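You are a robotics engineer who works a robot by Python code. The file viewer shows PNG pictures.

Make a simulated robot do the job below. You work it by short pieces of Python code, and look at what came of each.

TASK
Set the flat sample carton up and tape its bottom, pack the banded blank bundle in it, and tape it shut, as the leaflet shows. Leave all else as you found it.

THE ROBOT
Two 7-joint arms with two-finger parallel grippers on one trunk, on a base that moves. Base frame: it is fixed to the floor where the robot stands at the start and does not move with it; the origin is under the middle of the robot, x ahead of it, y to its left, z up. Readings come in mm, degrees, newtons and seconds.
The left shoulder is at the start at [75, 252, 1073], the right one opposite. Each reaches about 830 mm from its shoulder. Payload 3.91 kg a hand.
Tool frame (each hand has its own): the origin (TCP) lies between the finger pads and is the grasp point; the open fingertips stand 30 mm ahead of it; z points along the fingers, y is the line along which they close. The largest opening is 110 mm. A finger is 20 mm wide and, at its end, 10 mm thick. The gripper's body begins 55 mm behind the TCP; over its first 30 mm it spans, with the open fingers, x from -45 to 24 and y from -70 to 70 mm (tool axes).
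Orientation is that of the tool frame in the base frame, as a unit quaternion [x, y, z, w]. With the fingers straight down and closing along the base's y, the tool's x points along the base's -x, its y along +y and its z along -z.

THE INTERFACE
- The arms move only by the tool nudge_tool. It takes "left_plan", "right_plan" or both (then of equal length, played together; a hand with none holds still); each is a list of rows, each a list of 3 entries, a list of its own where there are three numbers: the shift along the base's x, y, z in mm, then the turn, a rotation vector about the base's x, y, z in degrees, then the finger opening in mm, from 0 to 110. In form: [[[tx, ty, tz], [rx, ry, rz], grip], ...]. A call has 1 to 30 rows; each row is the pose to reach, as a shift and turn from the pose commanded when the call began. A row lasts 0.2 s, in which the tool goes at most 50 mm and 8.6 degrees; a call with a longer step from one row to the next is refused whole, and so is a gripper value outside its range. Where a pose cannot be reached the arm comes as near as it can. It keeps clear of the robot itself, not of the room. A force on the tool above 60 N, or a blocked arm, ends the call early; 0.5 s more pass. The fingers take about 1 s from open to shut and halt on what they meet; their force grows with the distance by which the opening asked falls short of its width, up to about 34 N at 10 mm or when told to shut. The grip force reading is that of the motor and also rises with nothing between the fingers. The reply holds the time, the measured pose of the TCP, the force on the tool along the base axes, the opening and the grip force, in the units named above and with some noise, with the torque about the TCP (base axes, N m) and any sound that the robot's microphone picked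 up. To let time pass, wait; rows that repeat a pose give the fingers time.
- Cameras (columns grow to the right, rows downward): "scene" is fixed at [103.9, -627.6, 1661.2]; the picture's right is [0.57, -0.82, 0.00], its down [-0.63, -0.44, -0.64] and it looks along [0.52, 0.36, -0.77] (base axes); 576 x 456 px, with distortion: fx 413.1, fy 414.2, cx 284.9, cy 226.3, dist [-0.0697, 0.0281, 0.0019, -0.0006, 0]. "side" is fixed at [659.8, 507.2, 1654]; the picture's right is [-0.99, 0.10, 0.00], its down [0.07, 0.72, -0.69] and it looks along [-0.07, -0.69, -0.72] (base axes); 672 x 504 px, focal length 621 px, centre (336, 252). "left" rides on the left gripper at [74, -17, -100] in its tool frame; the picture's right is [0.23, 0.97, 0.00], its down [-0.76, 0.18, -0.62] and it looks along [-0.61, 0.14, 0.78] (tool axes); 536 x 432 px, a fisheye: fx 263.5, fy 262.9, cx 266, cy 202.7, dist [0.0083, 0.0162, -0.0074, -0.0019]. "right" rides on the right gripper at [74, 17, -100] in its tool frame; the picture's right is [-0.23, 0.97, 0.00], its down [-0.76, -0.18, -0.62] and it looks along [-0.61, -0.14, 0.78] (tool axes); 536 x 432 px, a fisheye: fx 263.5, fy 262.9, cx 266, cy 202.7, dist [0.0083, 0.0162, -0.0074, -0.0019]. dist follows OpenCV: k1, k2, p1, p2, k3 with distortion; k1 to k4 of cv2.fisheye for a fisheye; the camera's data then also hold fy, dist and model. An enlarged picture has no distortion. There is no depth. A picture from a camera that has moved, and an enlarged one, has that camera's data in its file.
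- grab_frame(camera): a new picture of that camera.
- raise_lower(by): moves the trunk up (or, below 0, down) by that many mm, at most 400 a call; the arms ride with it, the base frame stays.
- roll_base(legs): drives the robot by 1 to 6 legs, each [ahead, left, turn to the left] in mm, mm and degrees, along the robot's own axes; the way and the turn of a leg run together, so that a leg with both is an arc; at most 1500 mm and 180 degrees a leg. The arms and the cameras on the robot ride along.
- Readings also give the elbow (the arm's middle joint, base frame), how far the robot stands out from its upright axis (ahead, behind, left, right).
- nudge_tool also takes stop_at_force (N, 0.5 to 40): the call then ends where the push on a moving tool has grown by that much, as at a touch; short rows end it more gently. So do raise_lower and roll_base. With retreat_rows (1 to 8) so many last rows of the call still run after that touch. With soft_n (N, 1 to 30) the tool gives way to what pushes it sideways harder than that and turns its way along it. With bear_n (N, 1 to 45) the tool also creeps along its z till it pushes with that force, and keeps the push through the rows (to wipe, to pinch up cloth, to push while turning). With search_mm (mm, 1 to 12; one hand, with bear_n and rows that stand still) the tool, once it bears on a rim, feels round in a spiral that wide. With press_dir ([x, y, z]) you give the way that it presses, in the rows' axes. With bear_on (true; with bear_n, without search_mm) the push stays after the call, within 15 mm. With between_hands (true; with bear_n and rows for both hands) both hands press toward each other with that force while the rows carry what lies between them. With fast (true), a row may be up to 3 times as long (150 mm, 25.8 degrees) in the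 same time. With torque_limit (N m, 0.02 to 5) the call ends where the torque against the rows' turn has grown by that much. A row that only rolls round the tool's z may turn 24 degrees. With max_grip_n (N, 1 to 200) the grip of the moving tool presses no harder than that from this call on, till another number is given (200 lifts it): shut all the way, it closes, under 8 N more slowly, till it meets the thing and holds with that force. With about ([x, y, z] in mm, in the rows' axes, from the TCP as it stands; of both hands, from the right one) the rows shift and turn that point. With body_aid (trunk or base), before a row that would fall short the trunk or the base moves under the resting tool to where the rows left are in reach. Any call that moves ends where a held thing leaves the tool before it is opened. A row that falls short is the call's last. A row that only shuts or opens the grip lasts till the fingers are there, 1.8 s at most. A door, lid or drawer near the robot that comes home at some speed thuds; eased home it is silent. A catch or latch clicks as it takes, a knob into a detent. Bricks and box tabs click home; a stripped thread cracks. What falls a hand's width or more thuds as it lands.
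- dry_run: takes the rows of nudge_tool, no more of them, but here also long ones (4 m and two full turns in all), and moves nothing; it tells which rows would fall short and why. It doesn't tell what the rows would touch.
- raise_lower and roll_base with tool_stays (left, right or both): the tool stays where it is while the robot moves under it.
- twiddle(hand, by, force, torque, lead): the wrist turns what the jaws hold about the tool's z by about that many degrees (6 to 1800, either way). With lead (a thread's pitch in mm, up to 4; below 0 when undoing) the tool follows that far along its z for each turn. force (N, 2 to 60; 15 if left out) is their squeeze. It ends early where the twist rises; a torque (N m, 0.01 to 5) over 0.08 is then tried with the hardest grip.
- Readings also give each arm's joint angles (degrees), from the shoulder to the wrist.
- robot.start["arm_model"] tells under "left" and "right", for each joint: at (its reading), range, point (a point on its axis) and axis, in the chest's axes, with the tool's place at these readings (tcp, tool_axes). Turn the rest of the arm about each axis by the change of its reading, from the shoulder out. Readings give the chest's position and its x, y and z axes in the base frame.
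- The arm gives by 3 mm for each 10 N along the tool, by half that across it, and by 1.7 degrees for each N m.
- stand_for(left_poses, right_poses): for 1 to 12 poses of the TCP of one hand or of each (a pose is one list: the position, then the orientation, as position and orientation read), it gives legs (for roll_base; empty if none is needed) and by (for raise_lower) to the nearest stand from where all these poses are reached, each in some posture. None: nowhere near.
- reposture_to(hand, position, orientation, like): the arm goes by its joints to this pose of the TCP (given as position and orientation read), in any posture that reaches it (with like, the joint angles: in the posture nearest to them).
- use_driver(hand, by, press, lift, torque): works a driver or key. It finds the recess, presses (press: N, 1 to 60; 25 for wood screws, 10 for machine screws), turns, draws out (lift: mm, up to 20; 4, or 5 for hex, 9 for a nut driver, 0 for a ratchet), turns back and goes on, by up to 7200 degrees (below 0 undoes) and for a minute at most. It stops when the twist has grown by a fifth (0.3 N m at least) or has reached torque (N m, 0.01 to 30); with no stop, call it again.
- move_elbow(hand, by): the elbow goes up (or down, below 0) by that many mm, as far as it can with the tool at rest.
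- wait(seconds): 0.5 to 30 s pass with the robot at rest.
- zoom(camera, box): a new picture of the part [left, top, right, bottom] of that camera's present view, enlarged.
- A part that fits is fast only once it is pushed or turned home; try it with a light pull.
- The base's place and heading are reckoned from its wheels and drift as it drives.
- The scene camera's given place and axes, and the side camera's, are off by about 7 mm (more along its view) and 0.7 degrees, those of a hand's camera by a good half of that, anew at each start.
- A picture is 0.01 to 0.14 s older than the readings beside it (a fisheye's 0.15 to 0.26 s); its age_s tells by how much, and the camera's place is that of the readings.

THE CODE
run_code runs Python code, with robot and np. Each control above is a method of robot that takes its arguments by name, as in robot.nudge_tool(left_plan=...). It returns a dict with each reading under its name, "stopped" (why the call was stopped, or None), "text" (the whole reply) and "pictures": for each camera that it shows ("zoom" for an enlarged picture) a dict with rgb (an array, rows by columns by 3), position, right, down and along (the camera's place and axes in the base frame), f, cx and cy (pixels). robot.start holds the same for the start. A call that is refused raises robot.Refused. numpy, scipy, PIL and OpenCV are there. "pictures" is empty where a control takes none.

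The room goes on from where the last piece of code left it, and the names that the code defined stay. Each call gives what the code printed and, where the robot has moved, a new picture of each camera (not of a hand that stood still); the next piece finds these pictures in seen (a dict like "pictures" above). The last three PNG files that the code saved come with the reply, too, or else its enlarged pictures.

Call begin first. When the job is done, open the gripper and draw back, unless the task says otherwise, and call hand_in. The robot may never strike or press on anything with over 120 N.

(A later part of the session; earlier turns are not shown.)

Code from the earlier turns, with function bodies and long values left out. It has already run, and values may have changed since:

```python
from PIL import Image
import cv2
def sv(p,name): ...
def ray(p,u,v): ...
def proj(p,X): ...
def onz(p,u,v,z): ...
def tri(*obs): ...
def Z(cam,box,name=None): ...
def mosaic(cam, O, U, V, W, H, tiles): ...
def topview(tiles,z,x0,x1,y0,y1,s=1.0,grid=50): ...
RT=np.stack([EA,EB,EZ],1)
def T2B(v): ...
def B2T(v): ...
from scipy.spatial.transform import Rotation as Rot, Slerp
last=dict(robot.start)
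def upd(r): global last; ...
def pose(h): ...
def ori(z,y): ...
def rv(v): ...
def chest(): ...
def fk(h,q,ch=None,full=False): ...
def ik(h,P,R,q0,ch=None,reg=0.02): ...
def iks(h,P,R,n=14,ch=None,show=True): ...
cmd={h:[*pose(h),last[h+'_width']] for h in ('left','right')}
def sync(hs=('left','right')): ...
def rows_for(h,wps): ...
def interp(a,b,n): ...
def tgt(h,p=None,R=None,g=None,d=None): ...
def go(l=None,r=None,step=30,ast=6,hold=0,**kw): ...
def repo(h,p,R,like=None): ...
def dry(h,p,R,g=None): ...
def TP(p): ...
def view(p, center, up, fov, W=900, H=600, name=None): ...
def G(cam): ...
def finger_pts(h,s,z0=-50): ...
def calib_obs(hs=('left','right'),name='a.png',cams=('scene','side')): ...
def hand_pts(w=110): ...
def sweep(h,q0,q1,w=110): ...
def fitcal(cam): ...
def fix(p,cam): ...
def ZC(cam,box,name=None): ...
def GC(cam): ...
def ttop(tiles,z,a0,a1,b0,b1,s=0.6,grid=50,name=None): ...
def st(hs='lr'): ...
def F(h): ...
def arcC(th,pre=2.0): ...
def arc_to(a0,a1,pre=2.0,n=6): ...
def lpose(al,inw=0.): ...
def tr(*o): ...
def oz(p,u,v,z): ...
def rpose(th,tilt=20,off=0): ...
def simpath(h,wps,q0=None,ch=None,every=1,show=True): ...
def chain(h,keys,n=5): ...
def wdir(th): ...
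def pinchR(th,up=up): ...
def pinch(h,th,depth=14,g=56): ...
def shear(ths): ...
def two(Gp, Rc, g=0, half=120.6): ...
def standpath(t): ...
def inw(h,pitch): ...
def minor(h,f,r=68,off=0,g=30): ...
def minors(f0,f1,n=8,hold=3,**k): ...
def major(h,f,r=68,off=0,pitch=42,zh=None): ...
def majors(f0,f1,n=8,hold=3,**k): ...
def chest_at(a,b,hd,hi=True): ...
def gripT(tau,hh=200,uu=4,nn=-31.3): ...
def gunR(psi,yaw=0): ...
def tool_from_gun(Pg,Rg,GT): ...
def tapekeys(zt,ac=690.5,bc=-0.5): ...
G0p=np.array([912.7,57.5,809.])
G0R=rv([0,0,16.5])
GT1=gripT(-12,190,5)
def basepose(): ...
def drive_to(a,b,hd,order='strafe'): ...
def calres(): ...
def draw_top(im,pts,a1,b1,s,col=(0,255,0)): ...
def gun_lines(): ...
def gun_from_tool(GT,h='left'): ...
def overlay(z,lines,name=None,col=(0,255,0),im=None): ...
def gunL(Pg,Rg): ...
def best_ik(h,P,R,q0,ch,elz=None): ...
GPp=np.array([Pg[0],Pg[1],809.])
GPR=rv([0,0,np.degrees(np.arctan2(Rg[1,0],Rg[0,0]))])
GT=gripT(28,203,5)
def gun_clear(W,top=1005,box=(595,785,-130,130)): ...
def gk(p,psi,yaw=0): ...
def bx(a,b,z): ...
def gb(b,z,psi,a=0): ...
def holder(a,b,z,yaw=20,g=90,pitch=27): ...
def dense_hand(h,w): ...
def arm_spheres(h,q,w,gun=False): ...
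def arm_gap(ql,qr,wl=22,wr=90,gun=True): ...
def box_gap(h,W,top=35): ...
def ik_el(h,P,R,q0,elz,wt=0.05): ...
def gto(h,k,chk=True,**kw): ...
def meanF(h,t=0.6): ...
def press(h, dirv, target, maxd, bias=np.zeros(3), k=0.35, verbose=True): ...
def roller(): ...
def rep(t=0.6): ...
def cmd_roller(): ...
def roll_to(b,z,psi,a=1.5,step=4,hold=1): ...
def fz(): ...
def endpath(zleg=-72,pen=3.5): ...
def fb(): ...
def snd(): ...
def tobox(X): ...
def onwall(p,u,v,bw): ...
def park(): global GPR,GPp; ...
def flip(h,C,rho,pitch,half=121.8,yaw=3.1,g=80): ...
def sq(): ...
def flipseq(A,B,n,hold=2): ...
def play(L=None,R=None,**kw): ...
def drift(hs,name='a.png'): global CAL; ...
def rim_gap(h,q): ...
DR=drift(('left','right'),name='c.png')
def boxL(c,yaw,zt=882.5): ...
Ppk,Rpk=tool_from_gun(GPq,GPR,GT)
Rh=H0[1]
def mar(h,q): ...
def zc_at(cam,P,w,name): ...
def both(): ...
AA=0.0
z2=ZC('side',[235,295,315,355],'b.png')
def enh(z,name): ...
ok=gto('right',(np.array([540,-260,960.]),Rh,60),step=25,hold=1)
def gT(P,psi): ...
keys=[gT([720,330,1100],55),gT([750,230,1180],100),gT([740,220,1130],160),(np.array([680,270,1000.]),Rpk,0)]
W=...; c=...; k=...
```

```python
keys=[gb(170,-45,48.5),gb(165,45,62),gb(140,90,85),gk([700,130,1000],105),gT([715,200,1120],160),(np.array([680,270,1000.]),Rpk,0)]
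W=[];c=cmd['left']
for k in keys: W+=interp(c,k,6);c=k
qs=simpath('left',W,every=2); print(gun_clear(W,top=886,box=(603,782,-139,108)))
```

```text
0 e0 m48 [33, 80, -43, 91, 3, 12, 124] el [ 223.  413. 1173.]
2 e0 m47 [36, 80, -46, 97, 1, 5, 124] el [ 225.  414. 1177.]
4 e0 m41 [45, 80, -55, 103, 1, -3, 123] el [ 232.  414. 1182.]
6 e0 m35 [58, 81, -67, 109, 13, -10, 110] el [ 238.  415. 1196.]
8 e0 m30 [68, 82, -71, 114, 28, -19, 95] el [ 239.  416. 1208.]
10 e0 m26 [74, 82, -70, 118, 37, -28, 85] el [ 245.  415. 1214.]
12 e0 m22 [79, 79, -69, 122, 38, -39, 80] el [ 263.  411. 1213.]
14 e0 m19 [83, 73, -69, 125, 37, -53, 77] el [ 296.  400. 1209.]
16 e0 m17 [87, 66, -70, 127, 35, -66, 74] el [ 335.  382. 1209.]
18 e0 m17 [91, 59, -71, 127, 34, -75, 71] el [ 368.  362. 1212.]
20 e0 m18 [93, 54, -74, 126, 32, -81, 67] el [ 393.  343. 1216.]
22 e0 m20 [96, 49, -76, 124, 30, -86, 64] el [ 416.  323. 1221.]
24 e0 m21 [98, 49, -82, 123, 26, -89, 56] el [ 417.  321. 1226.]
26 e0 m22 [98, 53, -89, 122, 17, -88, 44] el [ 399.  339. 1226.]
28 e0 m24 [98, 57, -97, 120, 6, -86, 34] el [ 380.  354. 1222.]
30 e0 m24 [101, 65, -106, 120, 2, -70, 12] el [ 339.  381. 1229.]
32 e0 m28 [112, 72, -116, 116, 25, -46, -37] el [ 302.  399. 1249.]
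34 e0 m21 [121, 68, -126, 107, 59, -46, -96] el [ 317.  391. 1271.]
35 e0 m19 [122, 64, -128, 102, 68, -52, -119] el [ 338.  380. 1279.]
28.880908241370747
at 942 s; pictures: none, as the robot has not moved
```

```python
for i,k in enumerate(keys):
    ok=go(l=dict(p=k[0],R=k[1],g=0),step=20,ast=4,hold=1); st('l'); el=B2T(last['left_elbow']); print('   elbow',el.round())
    if not ok or last['left_joint angles'][1]>88: break
    if i in (3,4) and el[2]>1190:
        upd(robot.move_elbow(hand='left',by=float(1170-el[2]))); print('   ',last['left_joint angles'])
overlay(G('left'),gunL(*gun_from_tool(GT)),'c.png')
```

```text
l p [ 680.3  264.1 1011.1] z [ 0.89 -0.3  -0.35] y [-0.01  0.75 -0.67] w 21.6 gf 34.8 F [-0.6 -0.5 -4.4] T [0.28 0.03 0.01] q [49, 80, -60, 105, 3, -6, 120]
   elbow [ 237.  413. 1186.]
l p [ 680.7  215.  1123.9] z [ 0.89 -0.2  -0.41] y [-0.02  0.88 -0.47] w 21.6 gf 34.0 F [-0.9 -0.3 -4.7] T [0.23 0.06 0.02] q [79, 82, -72, 120, 39, -32, 82]
   elbow [ 249.  415. 1221.]
l p [ 681.9  109.6 1181.1] z [ 0.88 -0.02 -0.47] y [-0.03  1.   -0.09] w 21.6 gf 34.1 F [-0.   0.3 -3.6] T [0.12 0.03 0.  ] q [92, 62, -74, 127, 35, -71, 74]
   elbow [ 356.  372. 1224.]
l p [ 694.3   47.1 1190.6] z [ 0.88  0.12 -0.46] y [0.   0.97 0.26] w 21.6 gf 34.4 F [ 0.3 -0.2 -3.9] T [ 0.01  0.03 -0.01] q [100, 47, -81, 123, 31, -88, 64]
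   elbow [ 423.  314. 1235.]
    [84.2, 43.0, -62.4, 123.6, 24.4, -93.9, 52.7]
l p [ 715.8  200.  1123.1] z [ 0.88  0.44 -0.16] y [0.   0.34 0.94] w 21.6 gf 34.1 F [ 0.4  0.1 -4.9] T [-0.31  0.05  0.01] q [83, 59, -83, 118, -4, -84, 21]
   elbow [ 361.  361. 1184.]
l p [ 680.8  269.3 1001.8] z [ 0.45  0.12 -0.88] y [ 0.25 -0.97 -0.  ] w 21.6 gf 34.2 F [ 0.3  0.4 -4.4] T [-0.15  0.3  -0.03] q [106, 68, -107, 102, 65, -60, -122]
   elbow [ 328.  387. 1240.]
at 962 s; pictures: scene, left, side, c.png
```

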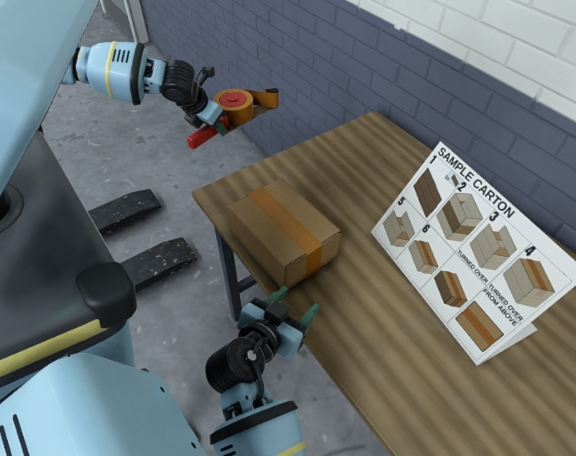

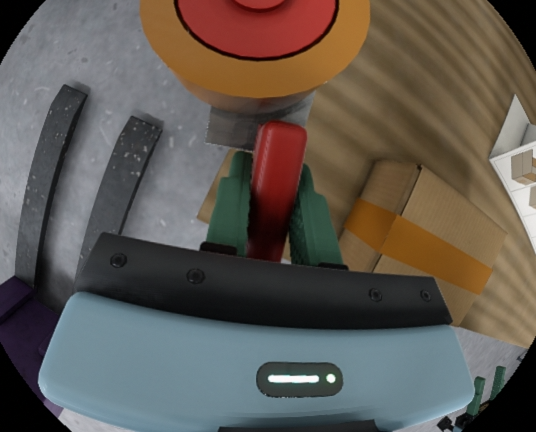

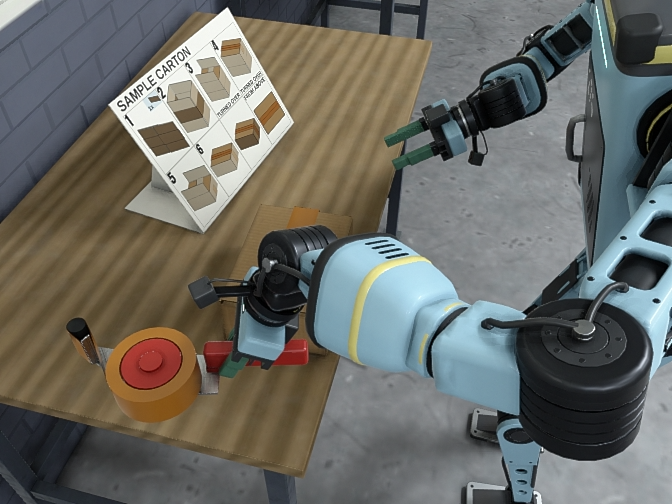

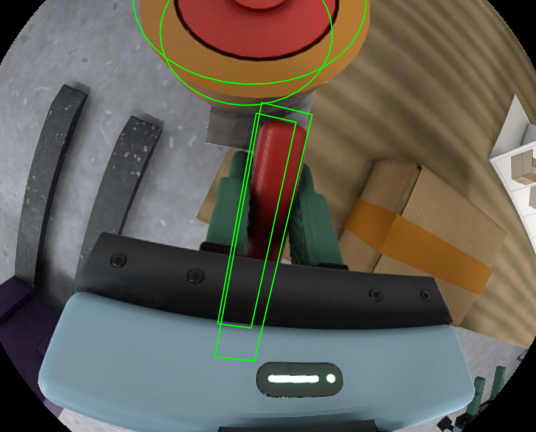

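```python
upd(robot.move_elbow(hand='left',by=-45)); print(last['left_joint angles'])
park(); st('l'); print(GPp,np.degrees(np.arctan2(GPR[1,0],GPR[0,0])))
P1,R1=tool_from_gun(GPp,GPR,GT1); print(P1,R1[:,2])
k1=(P1-80*R1[:,2],R1,46);k2=(P1,R1,46)
W=interp(cmd['left'],k1,6)+interp(k1,k2,3); simpath('left',W,every=2); print(box_gap('left',W,top=0))
```

```text
[86.8, 68.1, -83.0, 101.6, 60.7, -66.3, -126.4]
l p [670.9 217.1 828.2] z [ 0.45  0.12 -0.88] y [ 0.25 -0.97 -0.  ] w 21.6 gf 33.7 F [ 0.1 -0.3 -4.3] T [-0.14  0.33  0.03] q [70, 56, -88, 92, 42, -53, -111]
l p [672.6 217.8 815. ] z [ 0.45  0.12 -0.88] y [ 0.26 -0.97  0.  ] w 21.6 gf 33.5 F [ 0.8  0.9 -0.5] T [-0.17  0.21  0.02] q [68, 55, -88, 90, 40, -51, -110]
[876.81 239.53 810.06]
l p [632.1 207.7 893.2] z [ 0.46  0.12 -0.88] y [ 0.25 -0.97 -0.  ] w 45.8 gf 0.0 F [-0.2  0.   0.1] T [0.01 0.01 0.  ] q [72, 64, -86, 109, 42, -62, -108]
[876.81 239.53 809.  ] -165.1514451261642
[685.14 221.1  814.  ] [-0.2  -0.05 -0.98]
0 e0 m41 [75, 62, -85, 103, 53, -64, -116] el [ 339.  369. 1160.]
2 e0 m41 [78, 55, -83, 87, 71, -71, -131] el [ 374.  345. 1157.]
4 e0 m27 [81, 45, -82, 66, 82, -82, -145] el [ 416.  304. 1152.]
6 e0 m18 [80, 37, -82, 50, 85, -85, -154] el [ 440.  268. 1138.]
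8 e0 m16 [75, 35, -82, 45, 85, -80, -156] el [ 437.  255. 1114.]
40
at 976 s; pictures: scene, left, side
```

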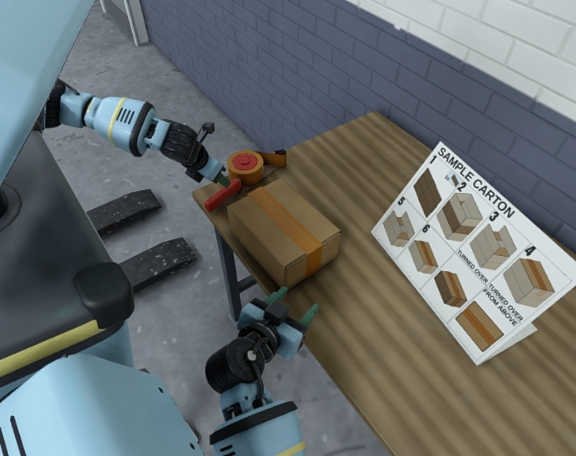

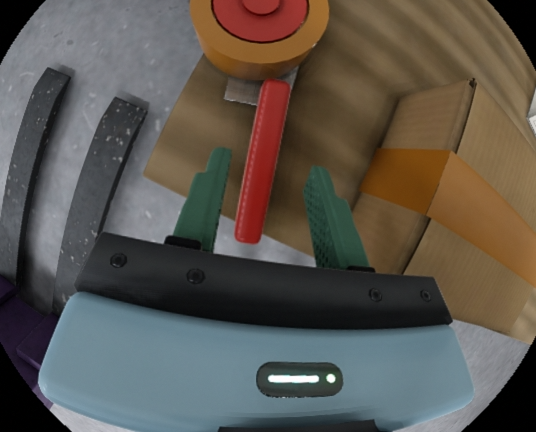

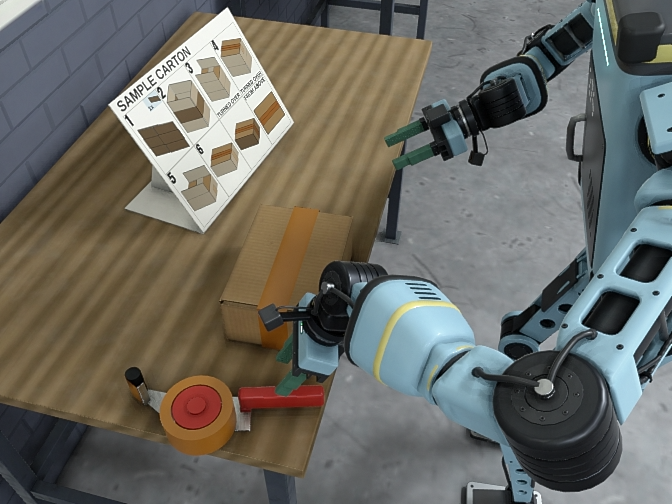

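```python
ok=go(l=dict(p=k1[0],R=R1,g=46),step=15,ast=4,hold=2); st('l')
ok=ok and go(l=dict(p=P1),step=10,hold=2); st('l')
if ok:
    go(l=dict(g=0),hold=4); st('l')
    go(l=dict(d=[0,0,15]),step=5,hold=1); st('l')
    ok=go(l=dict(p=[690,260,930]),step=15,hold=1) and go(l=dict(p=[690,280,1040]),step=20,hold=2); st('l')
overlay(G('left'),gunL(*gun_from_tool(GT1)),'c.png')
overlay(ZC('side',[60,240,400,495],'b.png'),gunL(gun_from_tool(GT1)[0]+DR,gun_from_tool(GT1)[1]),'b.png')
```

```text
l p [699.6 225.6 894.7] z [-0.2  -0.06 -0.98] y [ 0.25 -0.97  0.01] w 45.8 gf 0.2 F [0.3 0.7 0.4] T [ 0.03 -0.02 -0.03] q [82, 38, -82, 52, 86, -88, -153]
l p [684.5 219.7 815.6] z [-0.2  -0.06 -0.98] y [ 0.25 -0.97  0.01] w 45.8 gf 0.1 F [ 0.5 -0.3  0.3] T [-0.04  0.01  0.03] q [76, 35, -84, 47, 86, -80, -155]
l p [683.1 221.3 815.1] z [-0.2  -0.06 -0.98] y [ 0.25 -0.97  0.  ] w 21.8 gf 34.1 F [-0.4 -0.6 -1.3] T [ 0.01 -0.16  0.05] q [76, 35, -84, 47, 86, -80, -155]
l p [683.6 220.2 830.8] z [-0.21 -0.06 -0.98] y [ 0.25 -0.97  0.01] w 21.8 gf 34.4 F [-0.3 -0.7 -3.7] T [-0.19  0.26 -0.04] q [77, 36, -83, 49, 86, -82, -154]
l p [ 689.3  278.7 1041.2] z [-0.2  -0.06 -0.98] y [ 0.25 -0.97  0.  ] w 21.8 gf 34.0 F [ 0.4  0.4 -4. ] T [-0.16  0.25  0.  ] q [95, 47, -80, 59, 89, -103, -154]
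at 988 s; pictures: scene, left, side, c.png, b.png
```

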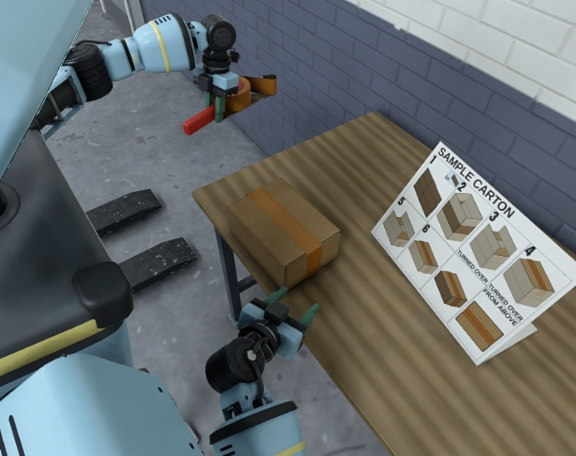

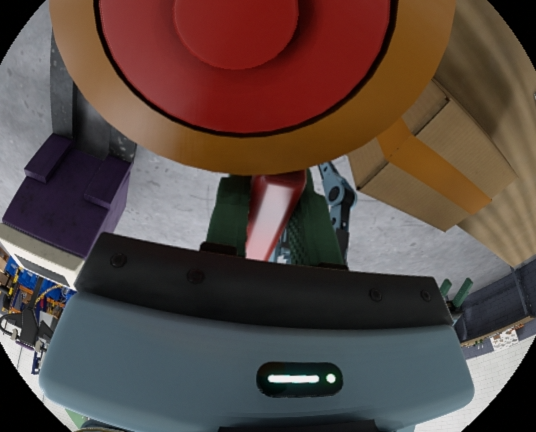

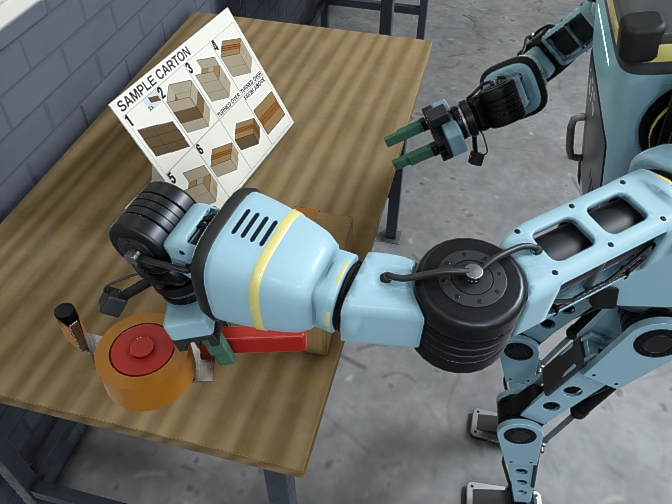

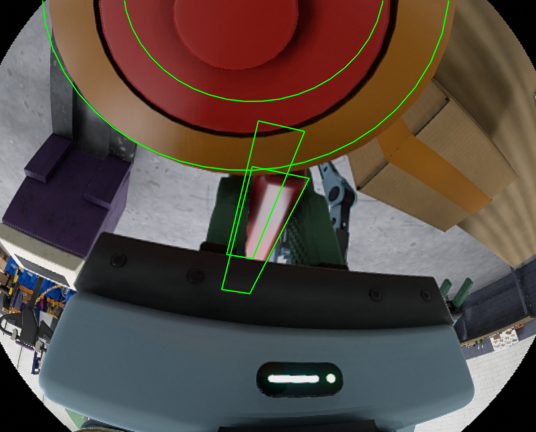

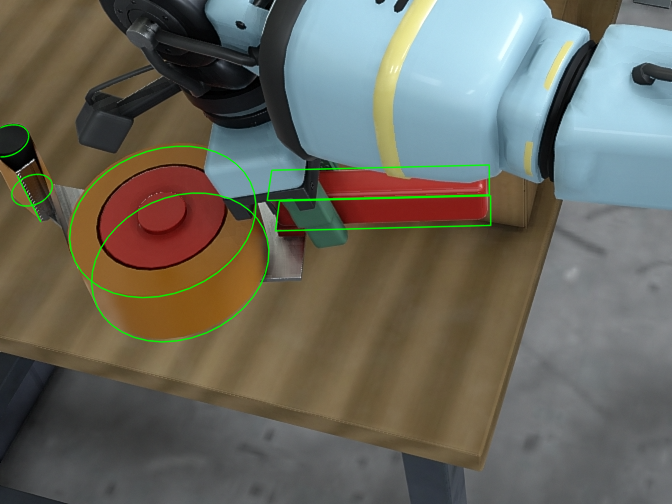

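```python
def g1(P,yaw): return (np.array(P,float),rv([0,0,yaw])@GT1[1],0)
keys=[g1([680,280,1040],-125),g1([670,270,1060],-80),g1([670,250,1100],-35),g1([680,230,1150],0)]
W=[];c=cmd['left']
for k in keys: W+=interp(c,k,6);c=k
qs=simpath('left',W,every=3)
Pk,Rk=tool_from_gun(np.array(G0p),G0R,GT1); print(Pk,Rk[:,2])
print(robot.stand_for(left_poses=[list(map(float,T2B(Pk)))+list(map(float,Rot.from_matrix(RT@Rk).as_quat()))])['text'])
WR=interp(cmd['right'],(np.array([560,-330,1100.]),Rh,60),5); simpath('right',WR,every=2);
```

```text
0 e0 m13 [95, 48, -80, 60, 90, -102, -147] el [ 417.  320. 1218.]
3 e0 m16 [94, 51, -79, 63, 93, -99, -127] el [ 405.  332. 1218.]
6 e0 m19 [94, 55, -79, 67, 96, -96, -105] el [ 390.  346. 1219.]
9 e0 m24 [95, 59, -79, 74, 97, -91, -80] el [ 372.  360. 1223.]
12 e0 m27 [96, 62, -79, 81, 96, -88, -54] el [ 358.  370. 1229.]
15 e0 m29 [98, 63, -79, 86, 93, -86, -28] el [ 351.  374. 1236.]
18 e0 m28 [100, 63, -79, 90, 90, -87, -3] el [ 352.  374. 1244.]
21 e0 m24 [104, 61, -80, 91, 87, -91, 18] el [ 362.  367. 1254.]
23 e0 m22 [106, 59, -80, 91, 86, -93, 31] el [ 371.  361. 1262.]
[1103.77   81.45  814.  ] [ 0.2   0.06 -0.98]
legs: [[375.0, 0.0, 0.0]]
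by: -100.0
0 e0 m4 [33, 44, -61, 140, -14, -66, 60] el [ 291. -627. 1008.]
2 e10 m0 [39, 50, -56, 144, -1, -68, 58] el [ 309. -651. 1043.]
3 e21 m0 [44, 53, -53, 144, 7, -66, 57] el [ 318. -664. 1066.]
4 e28 m0 [49, 56, -49, 144, 18, -65, 56] el [ 324. -678. 1092.]
at 988 s; pictures: scene, side
```

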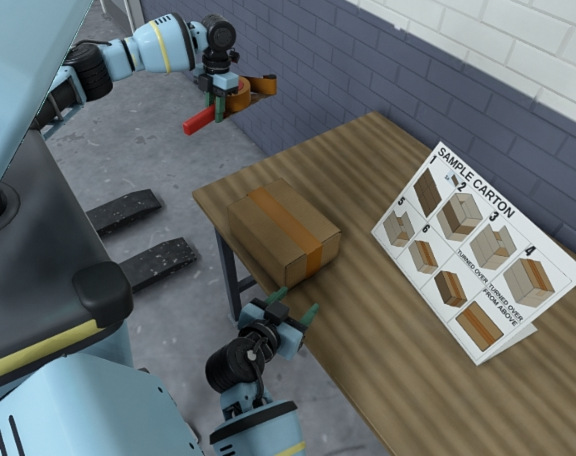

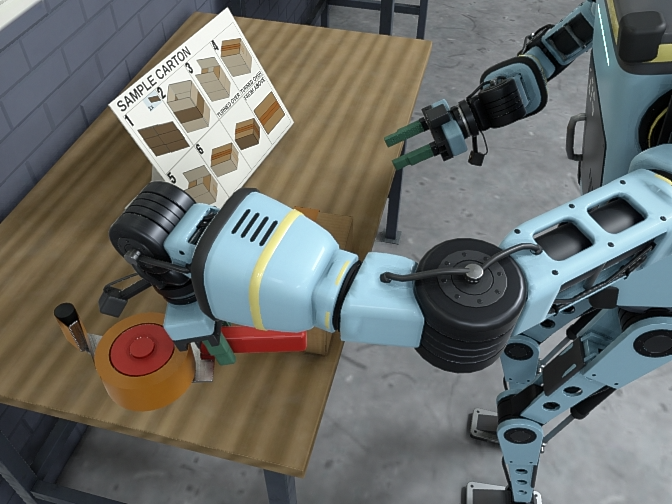

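```python
kr=(np.array([610,-370,1100.]),rv([0,0,-35])@inw('right',60),30)
WR=interp(cmd['right'],kr,6); qs=simpath('right',WR,every=1)
if min(mar('right',q) for q in qs)>=5:
    ok=gto('right',kr,step=20,hold=1)
keys=[g1([680,280,1040],-125),g1([680,270,1080],-80),g1([700,250,1150],-38)]
for k in keys:
    ok=go(l=dict(p=k[0],R=k[1],g=0),step=20,ast=4,hold=1)
    if not ok: break
both()
```

```text
0 e0 m5 [39, 47, -61, 139, -1, -64, 54] el [ 309. -641. 1031.]
1 e0 m5 [48, 53, -59, 139, 19, -63, 47] el [ 327. -663. 1071.]
2 e0 m7 [56, 56, -58, 137, 39, -63, 37] el [ 339. -677. 1107.]
3 e0 m11 [63, 58, -55, 133, 57, -65, 25] el [ 348. -684. 1133.]
4 e0 m17 [69, 58, -54, 127, 72, -71, 13] el [ 359. -683. 1151.]
5 e0 m25 [74, 56, -52, 119, 82, -79, 2] el [ 374. -677. 1165.]
l p [ 700.2  248.9 1152.8] z [ 0.17 -0.13 -0.98] y [0.62 0.79 0.  ] w 21.8 gf 34.3 F [-0.2 -0.5 -4.9] T [-0.09 -0.28 -0.01] q [104, 57, -75, 79, 91, -94, -16]
r p [ 609.8 -369.7 1102.2] z [ 0.29  0.41 -0.87] y [-0.82  0.57 -0.  ] w 30.2 gf 0.1 F [-0.6  0.4  0.5] T [-0.02 -0.04  0.03] q [78, 58, -55, 120, 84, -78, 3]
elbows [ 384.  352. 1258.] [ 376. -680. 1174.] gap 511
at 998 s; pictures: scene, right, left, side
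```

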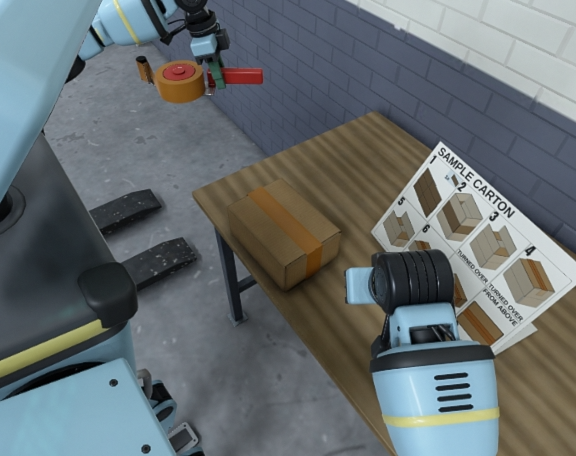

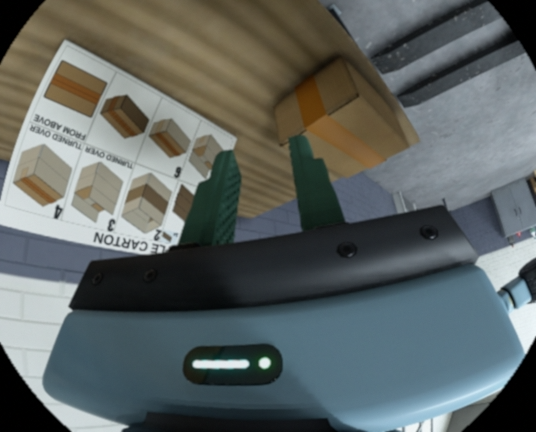

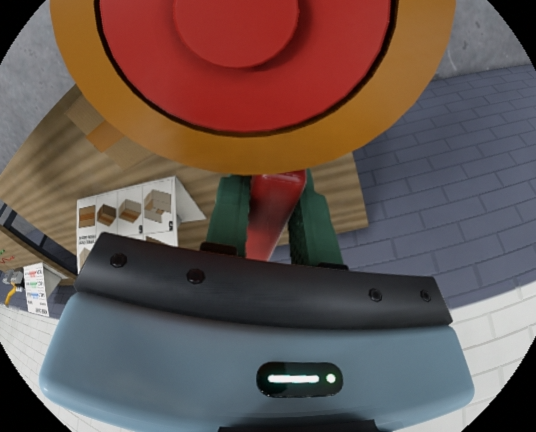

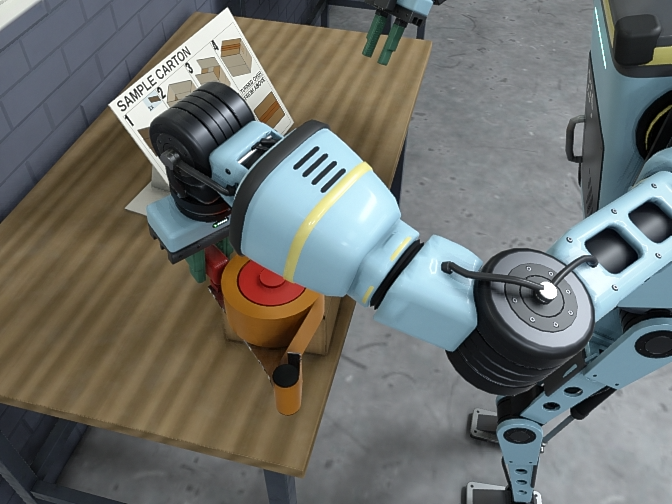

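```python
drive_to(305,-70,-20); cmd['left'][2]=0; both()
print([ (k,last[k]) for k in last if 'chest' in k or 'trunk' in k or 'stands' in k])
```

```text
(np.float64(303.7296268629497), np.float64(-65.73289713448915), -20.5) None
l p [ 957.9  124.4 1151.5] z [ 0.11 -0.18 -0.98] y [0.86 0.51 0.  ] w 21.8 gf 33.7 F [ 0.1  1.1 -4. ] T [-0.23 -0.21  0.01] q [104, 57, -75, 79, 91, -94, -16]
r p [ 652.1 -422.1 1102.9] z [ 0.41  0.28 -0.87] y [-0.56  0.83 -0.  ] w 30.2 gf 0.0 F [-0.7 -0.5 -0.3] T [ 0.    0.02 -0.07] q [78, 58, -55, 120, 84, -78, 3]
elbows [ 696.  334. 1256.] [ 322. -629. 1174.] gap 512
[('trunk travel left (down, up)', [-492.0, 22.0]), ('stands out', [588.0, 280.0, 585.0, 596.0]), ('chest position', [269.9, -165.5, 1243.9]), ('chest axes', [[0.7538, -0.6205, -0.2163], [0.6355, 0.7721, -0.0005], [0.1673, -0.1371, 0.9763]])]
at 1001 s; pictures: scene, right, left, side
```

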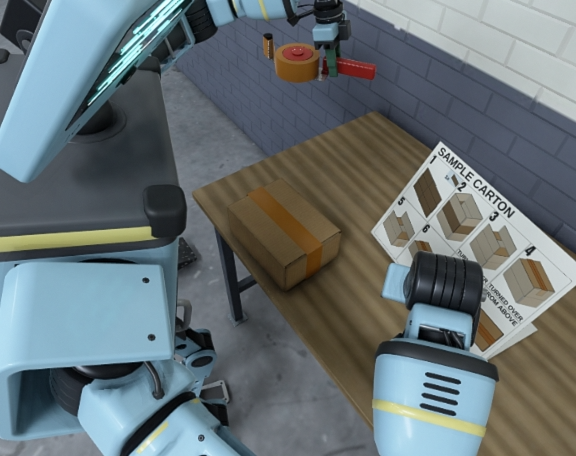

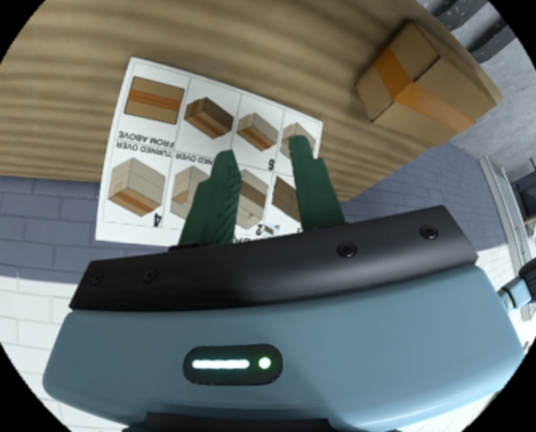

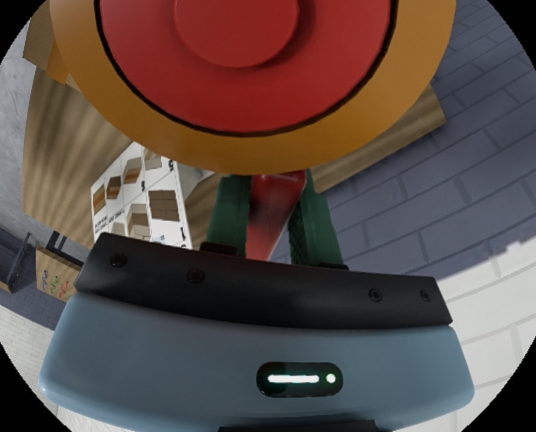

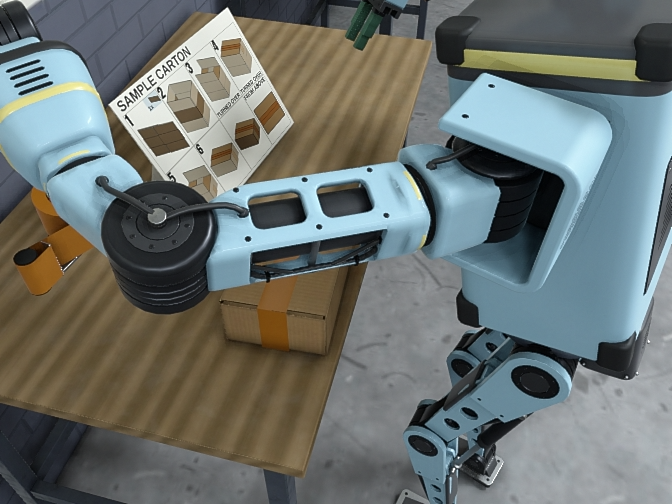

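```python
k=g1([1000,120,1130],-20); simpath('left',interp(cmd['left'],k,4),every=3)
ok=go(l=dict(p=k[0],R=k[1],g=0),r=dict(d=[20,-20,40]),step=20,ast=4,hold=1); both()
for i in range(2):
    upd(robot.raise_lower(by=-75)); sync(); cmd['left'][2]=0; print(last['stopped']); snd(); both()
    if last['stopped']: break
ka=g1([1060,90,900],16.5)
W=interp(cmd['left'],ka,5)+interp(ka,(Pk+[0,0,30],Rk,0),2)+[(Pk,Rk,0)]
simpath('left',W,every=1);
```

```text
0 e0 m22 [104, 56, -76, 78, 89, -93, -7] el [ 703.  331. 1253.]
3 e0 m24 [104, 51, -79, 72, 83, -91, 20] el [ 716.  307. 1253.]
l p [ 998.6  120.  1130.9] z [ 0.2  -0.07 -0.98] y [0.34 0.94 0.  ] w 21.8 gf 33.7 F [-0.6 -0.2 -4.2] T [-0.04 -0.28  0.01] q [103, 51, -76, 72, 82, -92, 20]
r p [ 671.1 -439.3 1141.9] z [ 0.41  0.28 -0.87] y [-0.56  0.83 -0.  ] w 30.2 gf 0.1 F [ 0.2 -0.5  0.2] T [0.   0.02 0.  ] q [83, 55, -53, 113, 88, -83, 0]
elbows [ 713.  306. 1246.] [ 340. -626. 1187.] gap 526
None
l p [ 999.3  121.3 1057.2] z [ 0.2  -0.07 -0.98] y [ 0.34  0.94 -0.  ] w 21.8 gf 33.4 F [ 0.4 -0.4 -4.6] T [-0.01 -0.32 -0.01] q [95, 50, -40, 83, 65, -109, 20]
r p [ 671.9 -440.8 1069.1] z [ 0.42  0.27 -0.87] y [-0.56  0.83 -0.01] w 30.2 gf 0.2 F [ 0.2 -0.8 -0.6] T [-0.03 -0.01  0.01] q [84, 52, -36, 121, 85, -94, 4]
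elbows [ 742.  295. 1093.] [ 372. -627. 1064.] gap 527
None
l p [1000.2  120.8  981.7] z [ 0.19 -0.07 -0.98] y [ 0.34  0.94 -0.  ] w 21.8 gf 33.9 F [ 0.8 -0.1 -4. ] T [-0.02 -0.3  -0.03] q [94, 47, -29, 87, 60, -115, 19]
r p [ 670.9 -440.7  992.4] z [ 0.42  0.27 -0.87] y [-0.56  0.83 -0.01] w 30.2 gf 0.1 F [-1.1 -0.1  0.3] T [-0.01  0.01 -0.03] q [86, 51, -30, 124, 84, -97, 5]
elbows [755. 286. 997.] [ 385. -632.  974.] gap 519
0 e0 m2 [94, 46, -32, 84, 57, -113, 25] el [757. 276. 992.]
1 e0 m4 [94, 44, -33, 81, 54, -111, 31] el [760. 266. 989.]
2 e0 m6 [94, 42, -35, 78, 51, -109, 37] el [764. 255. 986.]
3 e0 m8 [95, 40, -37, 74, 49, -107, 43] el [768. 242. 983.]
4 e0 m10 [95, 37, -38, 69, 46, -105, 49] el [772. 227. 982.]
5 e0 m16 [97, 34, -40, 60, 44, -99, 46] el [776. 209. 982.]
6 e0 m22 [99, 30, -42, 48, 43, -93, 42] el [782. 184. 987.]
7 e0 m26 [97, 29, -42, 47, 42, -89, 41] el [779. 181. 976.]
at 1007 s; pictures: scene, right, left, side
```

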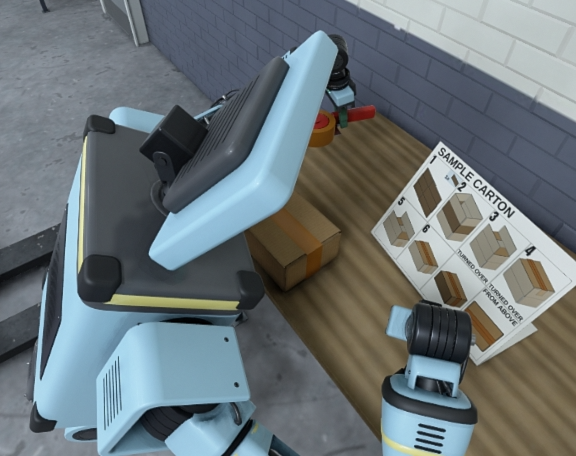

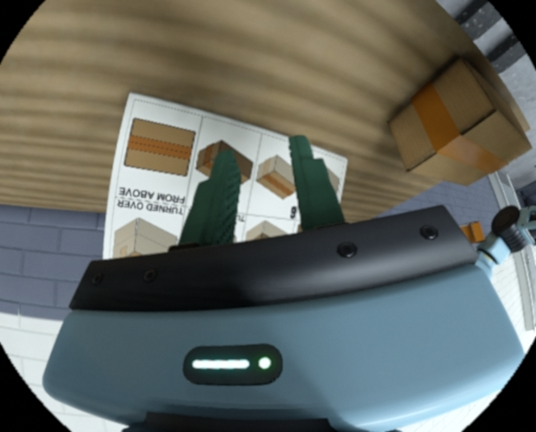

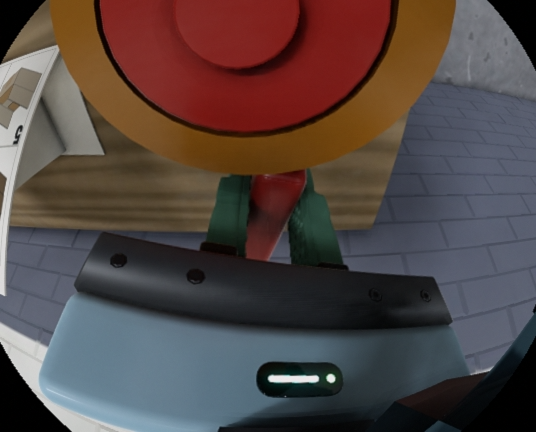

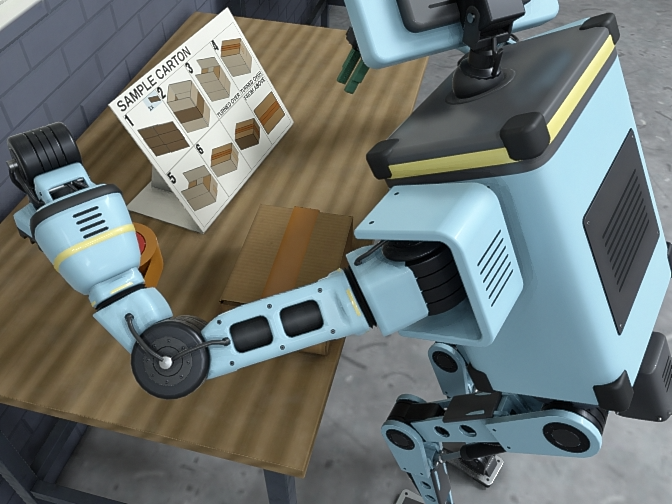

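```python
upd(robot.move_elbow(hand='left',by=100)); sync(['left']); cmd['left'][2]=0; both()
W=interp(cmd['left'],ka,5)+interp(ka,(Pk+[0,0,30],Rk,0),2)+[(Pk,Rk,0)]
simpath('left',W,every=2)
ok=go(l=dict(p=ka[0],R=ka[1],g=0),step=15,ast=4,hold=1); both()
if ok and B2T(last['left_elbow'])[2]>1030:
    ok=go(l=dict(p=Pk+[0,0,25],R=Rk,g=0),step=12,hold=2); both()
Pg,Rg=gun_from_tool(GT1); print(Pg)
z2=ZC('side',[0,150,260,345],'b.png'); overlay(z2,gunL(Pg,Rg),'b.png')
z1=ZC('scene',[280,100,420,220],'a.png'); overlay(z1,gunL(Pg,Rg),'a.png')
```

```text
l p [999.9 120.9 981.4] z [ 0.2  -0.07 -0.98] y [ 0.34  0.94 -0.  ] w 21.8 gf 34.2 F [-1.2 -0.1 -4.6] T [ 0.01 -0.33  0.  ] q [123, 60, -77, 87, 85, -93, 26]
r p [ 670.8 -440.1  992.2] z [ 0.42  0.27 -0.87] y [-0.56  0.83 -0.01] w 30.2 gf 0.1 F [ 0.3 -0.4 -0.4] T [ 0.03 -0.03  0.02] q [86, 50, -30, 124, 84, -98, 5]
elbows [ 737.  330. 1093.] [ 386. -631.  973.] gap 527
0 e0 m23 [122, 58, -79, 85, 82, -92, 33] el [ 745.  323. 1088.]
2 e0 m26 [120, 53, -81, 78, 79, -89, 47] el [ 761.  297. 1079.]
4 e0 m28 [117, 47, -82, 69, 76, -87, 59] el [ 775.  263. 1068.]
6 e0 m35 [114, 37, -83, 49, 75, -80, 50] el [ 790.  208. 1046.]
7 e0 m38 [111, 36, -84, 47, 75, -77, 49] el [ 789.  203. 1032.]
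l p [1058.8   89.5  898.2] z [ 0.19  0.06 -0.98] y [-0.29  0.96  0.01] w 21.8 gf 34.3 F [ 0.2  0.6 -4.6] T [ 0.17 -0.3   0.03] q [116, 46, -80, 69, 74, -89, 58]
r p [ 671.1 -440.   992.4] z [ 0.41  0.27 -0.87] y [-0.56  0.83 -0.01] w 30.2 gf 0.0 F [0.8 0.3 0.9] T [-0.    0.01 -0.01] q [86, 50, -30, 124, 84, -98, 5]
elbows [ 774.  261. 1062.] [ 386. -628.  970.] gap 513
l p [1102.2   81.2  837.3] z [ 0.2   0.06 -0.98] y [-0.29  0.96  0.  ] w 21.8 gf 33.9 F [ 0.5 -0.6 -5.3] T [ 0.16 -0.29 -0.03] q [112, 36, -80, 48, 72, -80, 49]
r p [ 671.3 -440.2  992.3] z [ 0.41  0.27 -0.87] y [-0.56  0.83 -0.01] w 30.2 gf 0.1 F [-0.1 -0.4  0.9] T [-0.02  0.03  0.01] q [86, 50, -30, 124, 84, -98, 5]
elbows [ 790.  206. 1037.] [ 386. -628.  970.] gap 497
[911.16  57.02 832.57]
at 1014 s; pictures: scene, left, side, b.png, a.png
```

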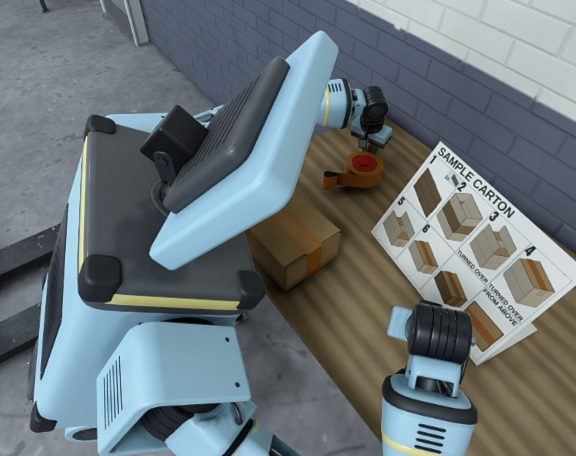

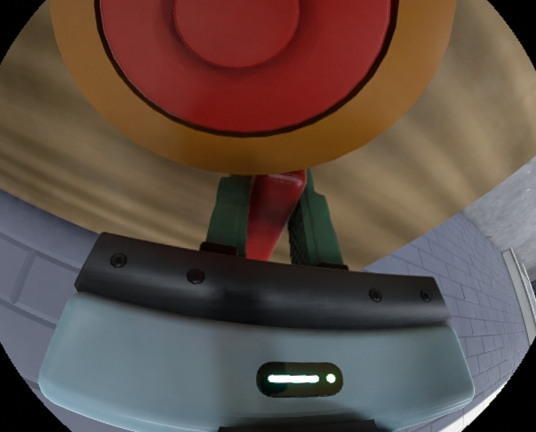

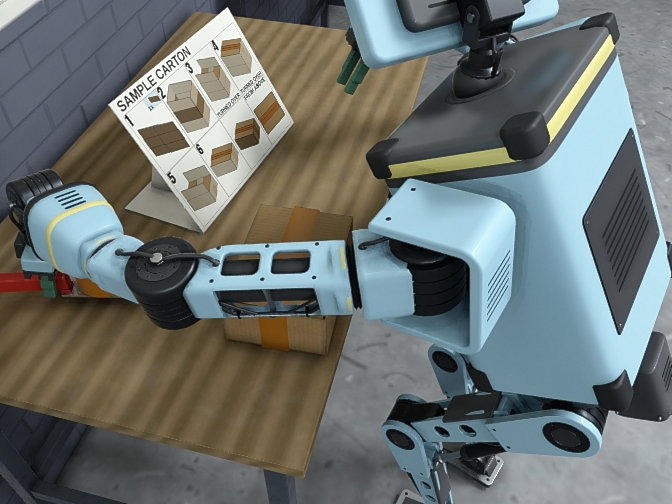

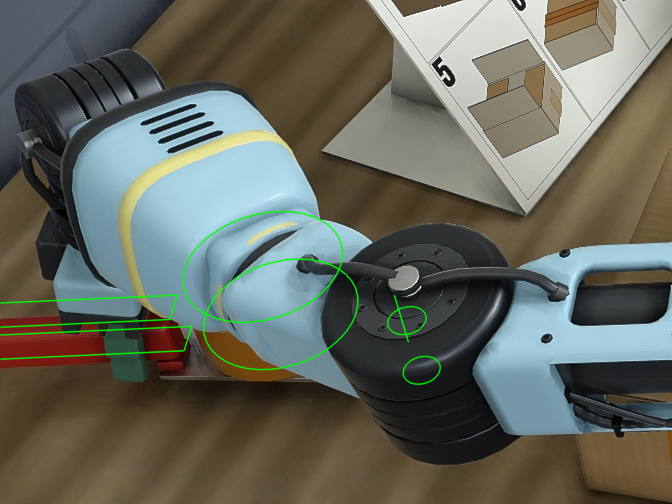

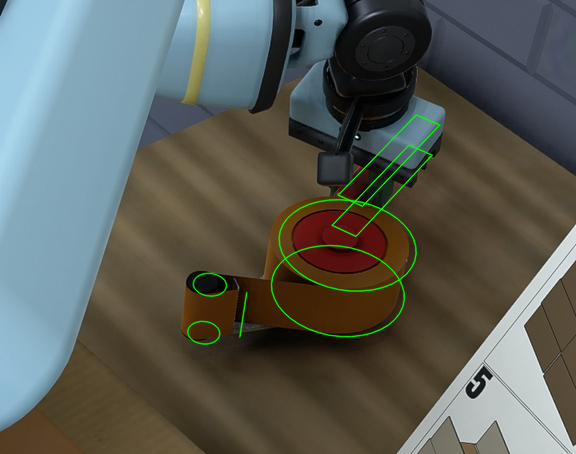

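```python
go(l=dict(p=Pk+[0,-8,14]),step=6,hold=2); st('l')
for i in range(10):
    go(l=dict(d=[0,0,-3 if i<3 else -1.5]),hold=1); f=meanF('left'); print(pose('left')[0].round(1),f.round(1))
    if f[2]>-1.0: break
go(l=dict(g=44),hold=3); st('l')
ok=go(l=dict(d=-Rk[:,2]*70),step=10,hold=1) and go(l=dict(p=[1030,130,960]),step=20,hold=1); both()
z1=ZC('scene',[280,100,420,220],'a.png'); overlay(z1,gunL(np.array(G0p),G0R),'a.png')
```

```text
l p [1104.    71.6  827.3] z [ 0.2   0.06 -0.98] y [-0.29  0.96  0.  ] w 21.8 gf 33.6 F [ 0.1 -0.2 -4.2] T [ 0.15 -0.26  0.01] q [112, 35, -82, 47, 74, -79, 50]
[1102.9   73.3  824. ] [ 0.1 -0.1 -4. ]
[1104.9   72.8  821.1] [ 0.5 -0.2 -3.8]
[1103.4   72.8  817.7] [ 0.2 -0.3 -3.4]
[1103.8   73.8  815.6] [-1.3 -0.1 -4.4]
[1102.9   72.1  816.9] [-0.1  1.5 -0.2]
l p [1102.5   73.1  815.2] z [ 0.2   0.06 -0.98] y [-0.29  0.96  0.  ] w 43.9 gf 0.0 F [-0.4 -0.4 -0.1] T [0.02 0.03 0.02] q [111, 35, -82, 46, 74, -78, 49]
l p [1030.   128.8  959.1] z [ 0.2   0.06 -0.98] y [-0.28  0.96 -0.  ] w 43.9 gf 0.0 F [-0.5  0.   0.3] T [-0.01 -0.03  0.01] q [121, 54, -78, 78, 77, -96, 59]
r p [ 671.7 -442.5  992.4] z [ 0.41  0.27 -0.87] y [-0.56  0.83 -0.01] w 30.2 gf 0.0 F [-0.1 -0.   0.1] T [-0.   -0.02 -0.01] q [86, 50, -30, 124, 84, -98, 5]
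elbows [ 752.  305. 1083.] [ 389. -629.  975.] gap 516
at 1026 s; pictures: scene, left, side, a.png
```

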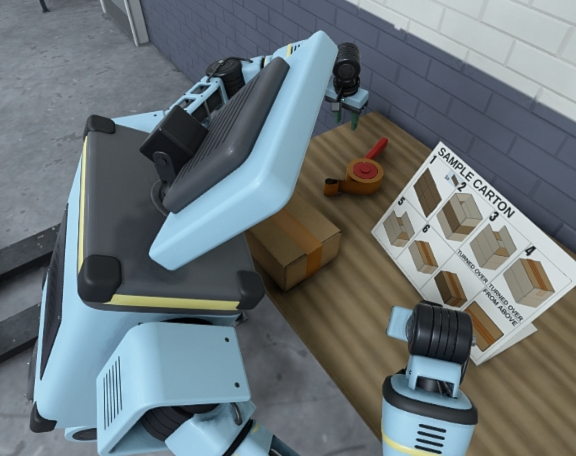

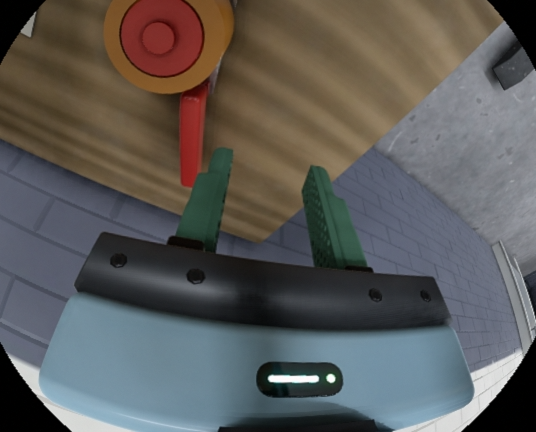

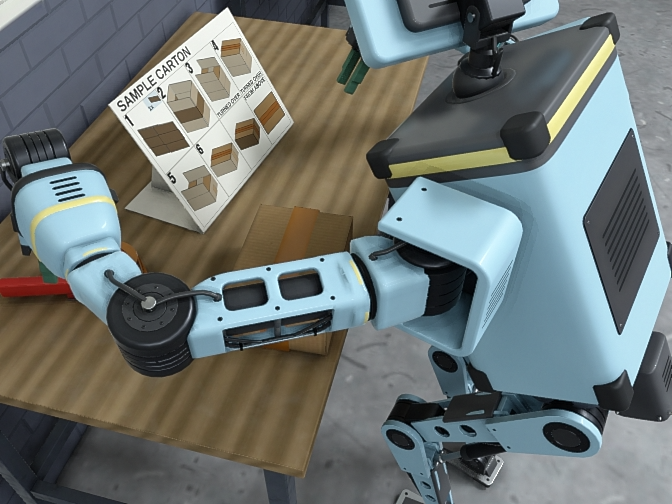

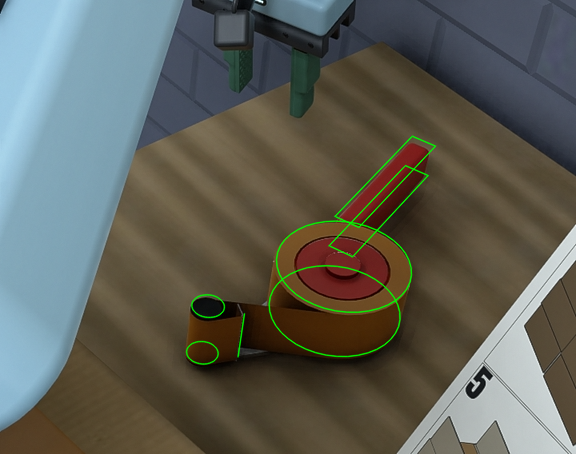

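```python
go(l=dict(p=[990,150,990]),step=20,hold=1)
upd(robot.raise_lower(by=150)); sync(); print(last['stopped']); both()
upd(robot.roll_base(legs=[[-270,0,0]])); sync(); print(basepose(),last['stopped']); snd()
go(l=dict(g=90),r=dict(g=90),hold=4); both()
upd(robot.wait(seconds=10)); snd()
ims=[]
for cam in ('scene','side'):
    now=np.asarray(robot.grab_frame(camera=cam)['pictures'][cam]['rgb']).astype(np.uint8); old=np.asarray(robot.start['pictures'][cam]['rgb']).astype(np.uint8)
    Image.fromarray(np.hstack([old,now])).save(cam+'_cmp.png')
```

```text
None
l p [ 990.7  148.4 1136.8] z [ 0.2   0.06 -0.98] y [-0.28  0.96  0.  ] w 43.9 gf 0.0 F [-0.2  0.3  0.5] T [-0.02  0.02  0.01] q [88, 48, -48, 75, 60, -109, 52]
r p [ 672.1 -441.1 1140.8] z [ 0.42  0.27 -0.87] y [-0.56  0.83 -0.  ] w 30.2 gf 0.1 F [-0.7 -0.  -0.6] T [-0.03  0.01  0.  ] q [71, 48, -36, 113, 81, -94, -2]
elbows [ 719.  290. 1195.] [ 355. -607. 1136.] gap 512
(np.float64(66.73541606918955), np.float64(21.20434488665372), -20.199999999999996) None
l p [ 749.9  239.  1138. ] z [ 0.2   0.06 -0.98] y [-0.29  0.96  0.  ] w 90.4 gf 0.2 F [-0.5 -0.4 -0.8] T [-0.01 -0.    0.02] q [88, 48, -48, 75, 60, -109, 52]
r p [ 431.  -352.4 1142.4] z [ 0.41  0.28 -0.87] y [-0.56  0.83 -0.  ] w 90.1 gf 0.1 F [ 0.3  0.5 -0.4] T [-0.   -0.02 -0.01] q [72, 47, -36, 113, 81, -95, -2]
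elbows [ 478.  383. 1197.] [ 121. -517. 1138.] gap 498
at 1044 s; pictures: scene, right, left, side, scene_cmp.png, side_cmp.png
```

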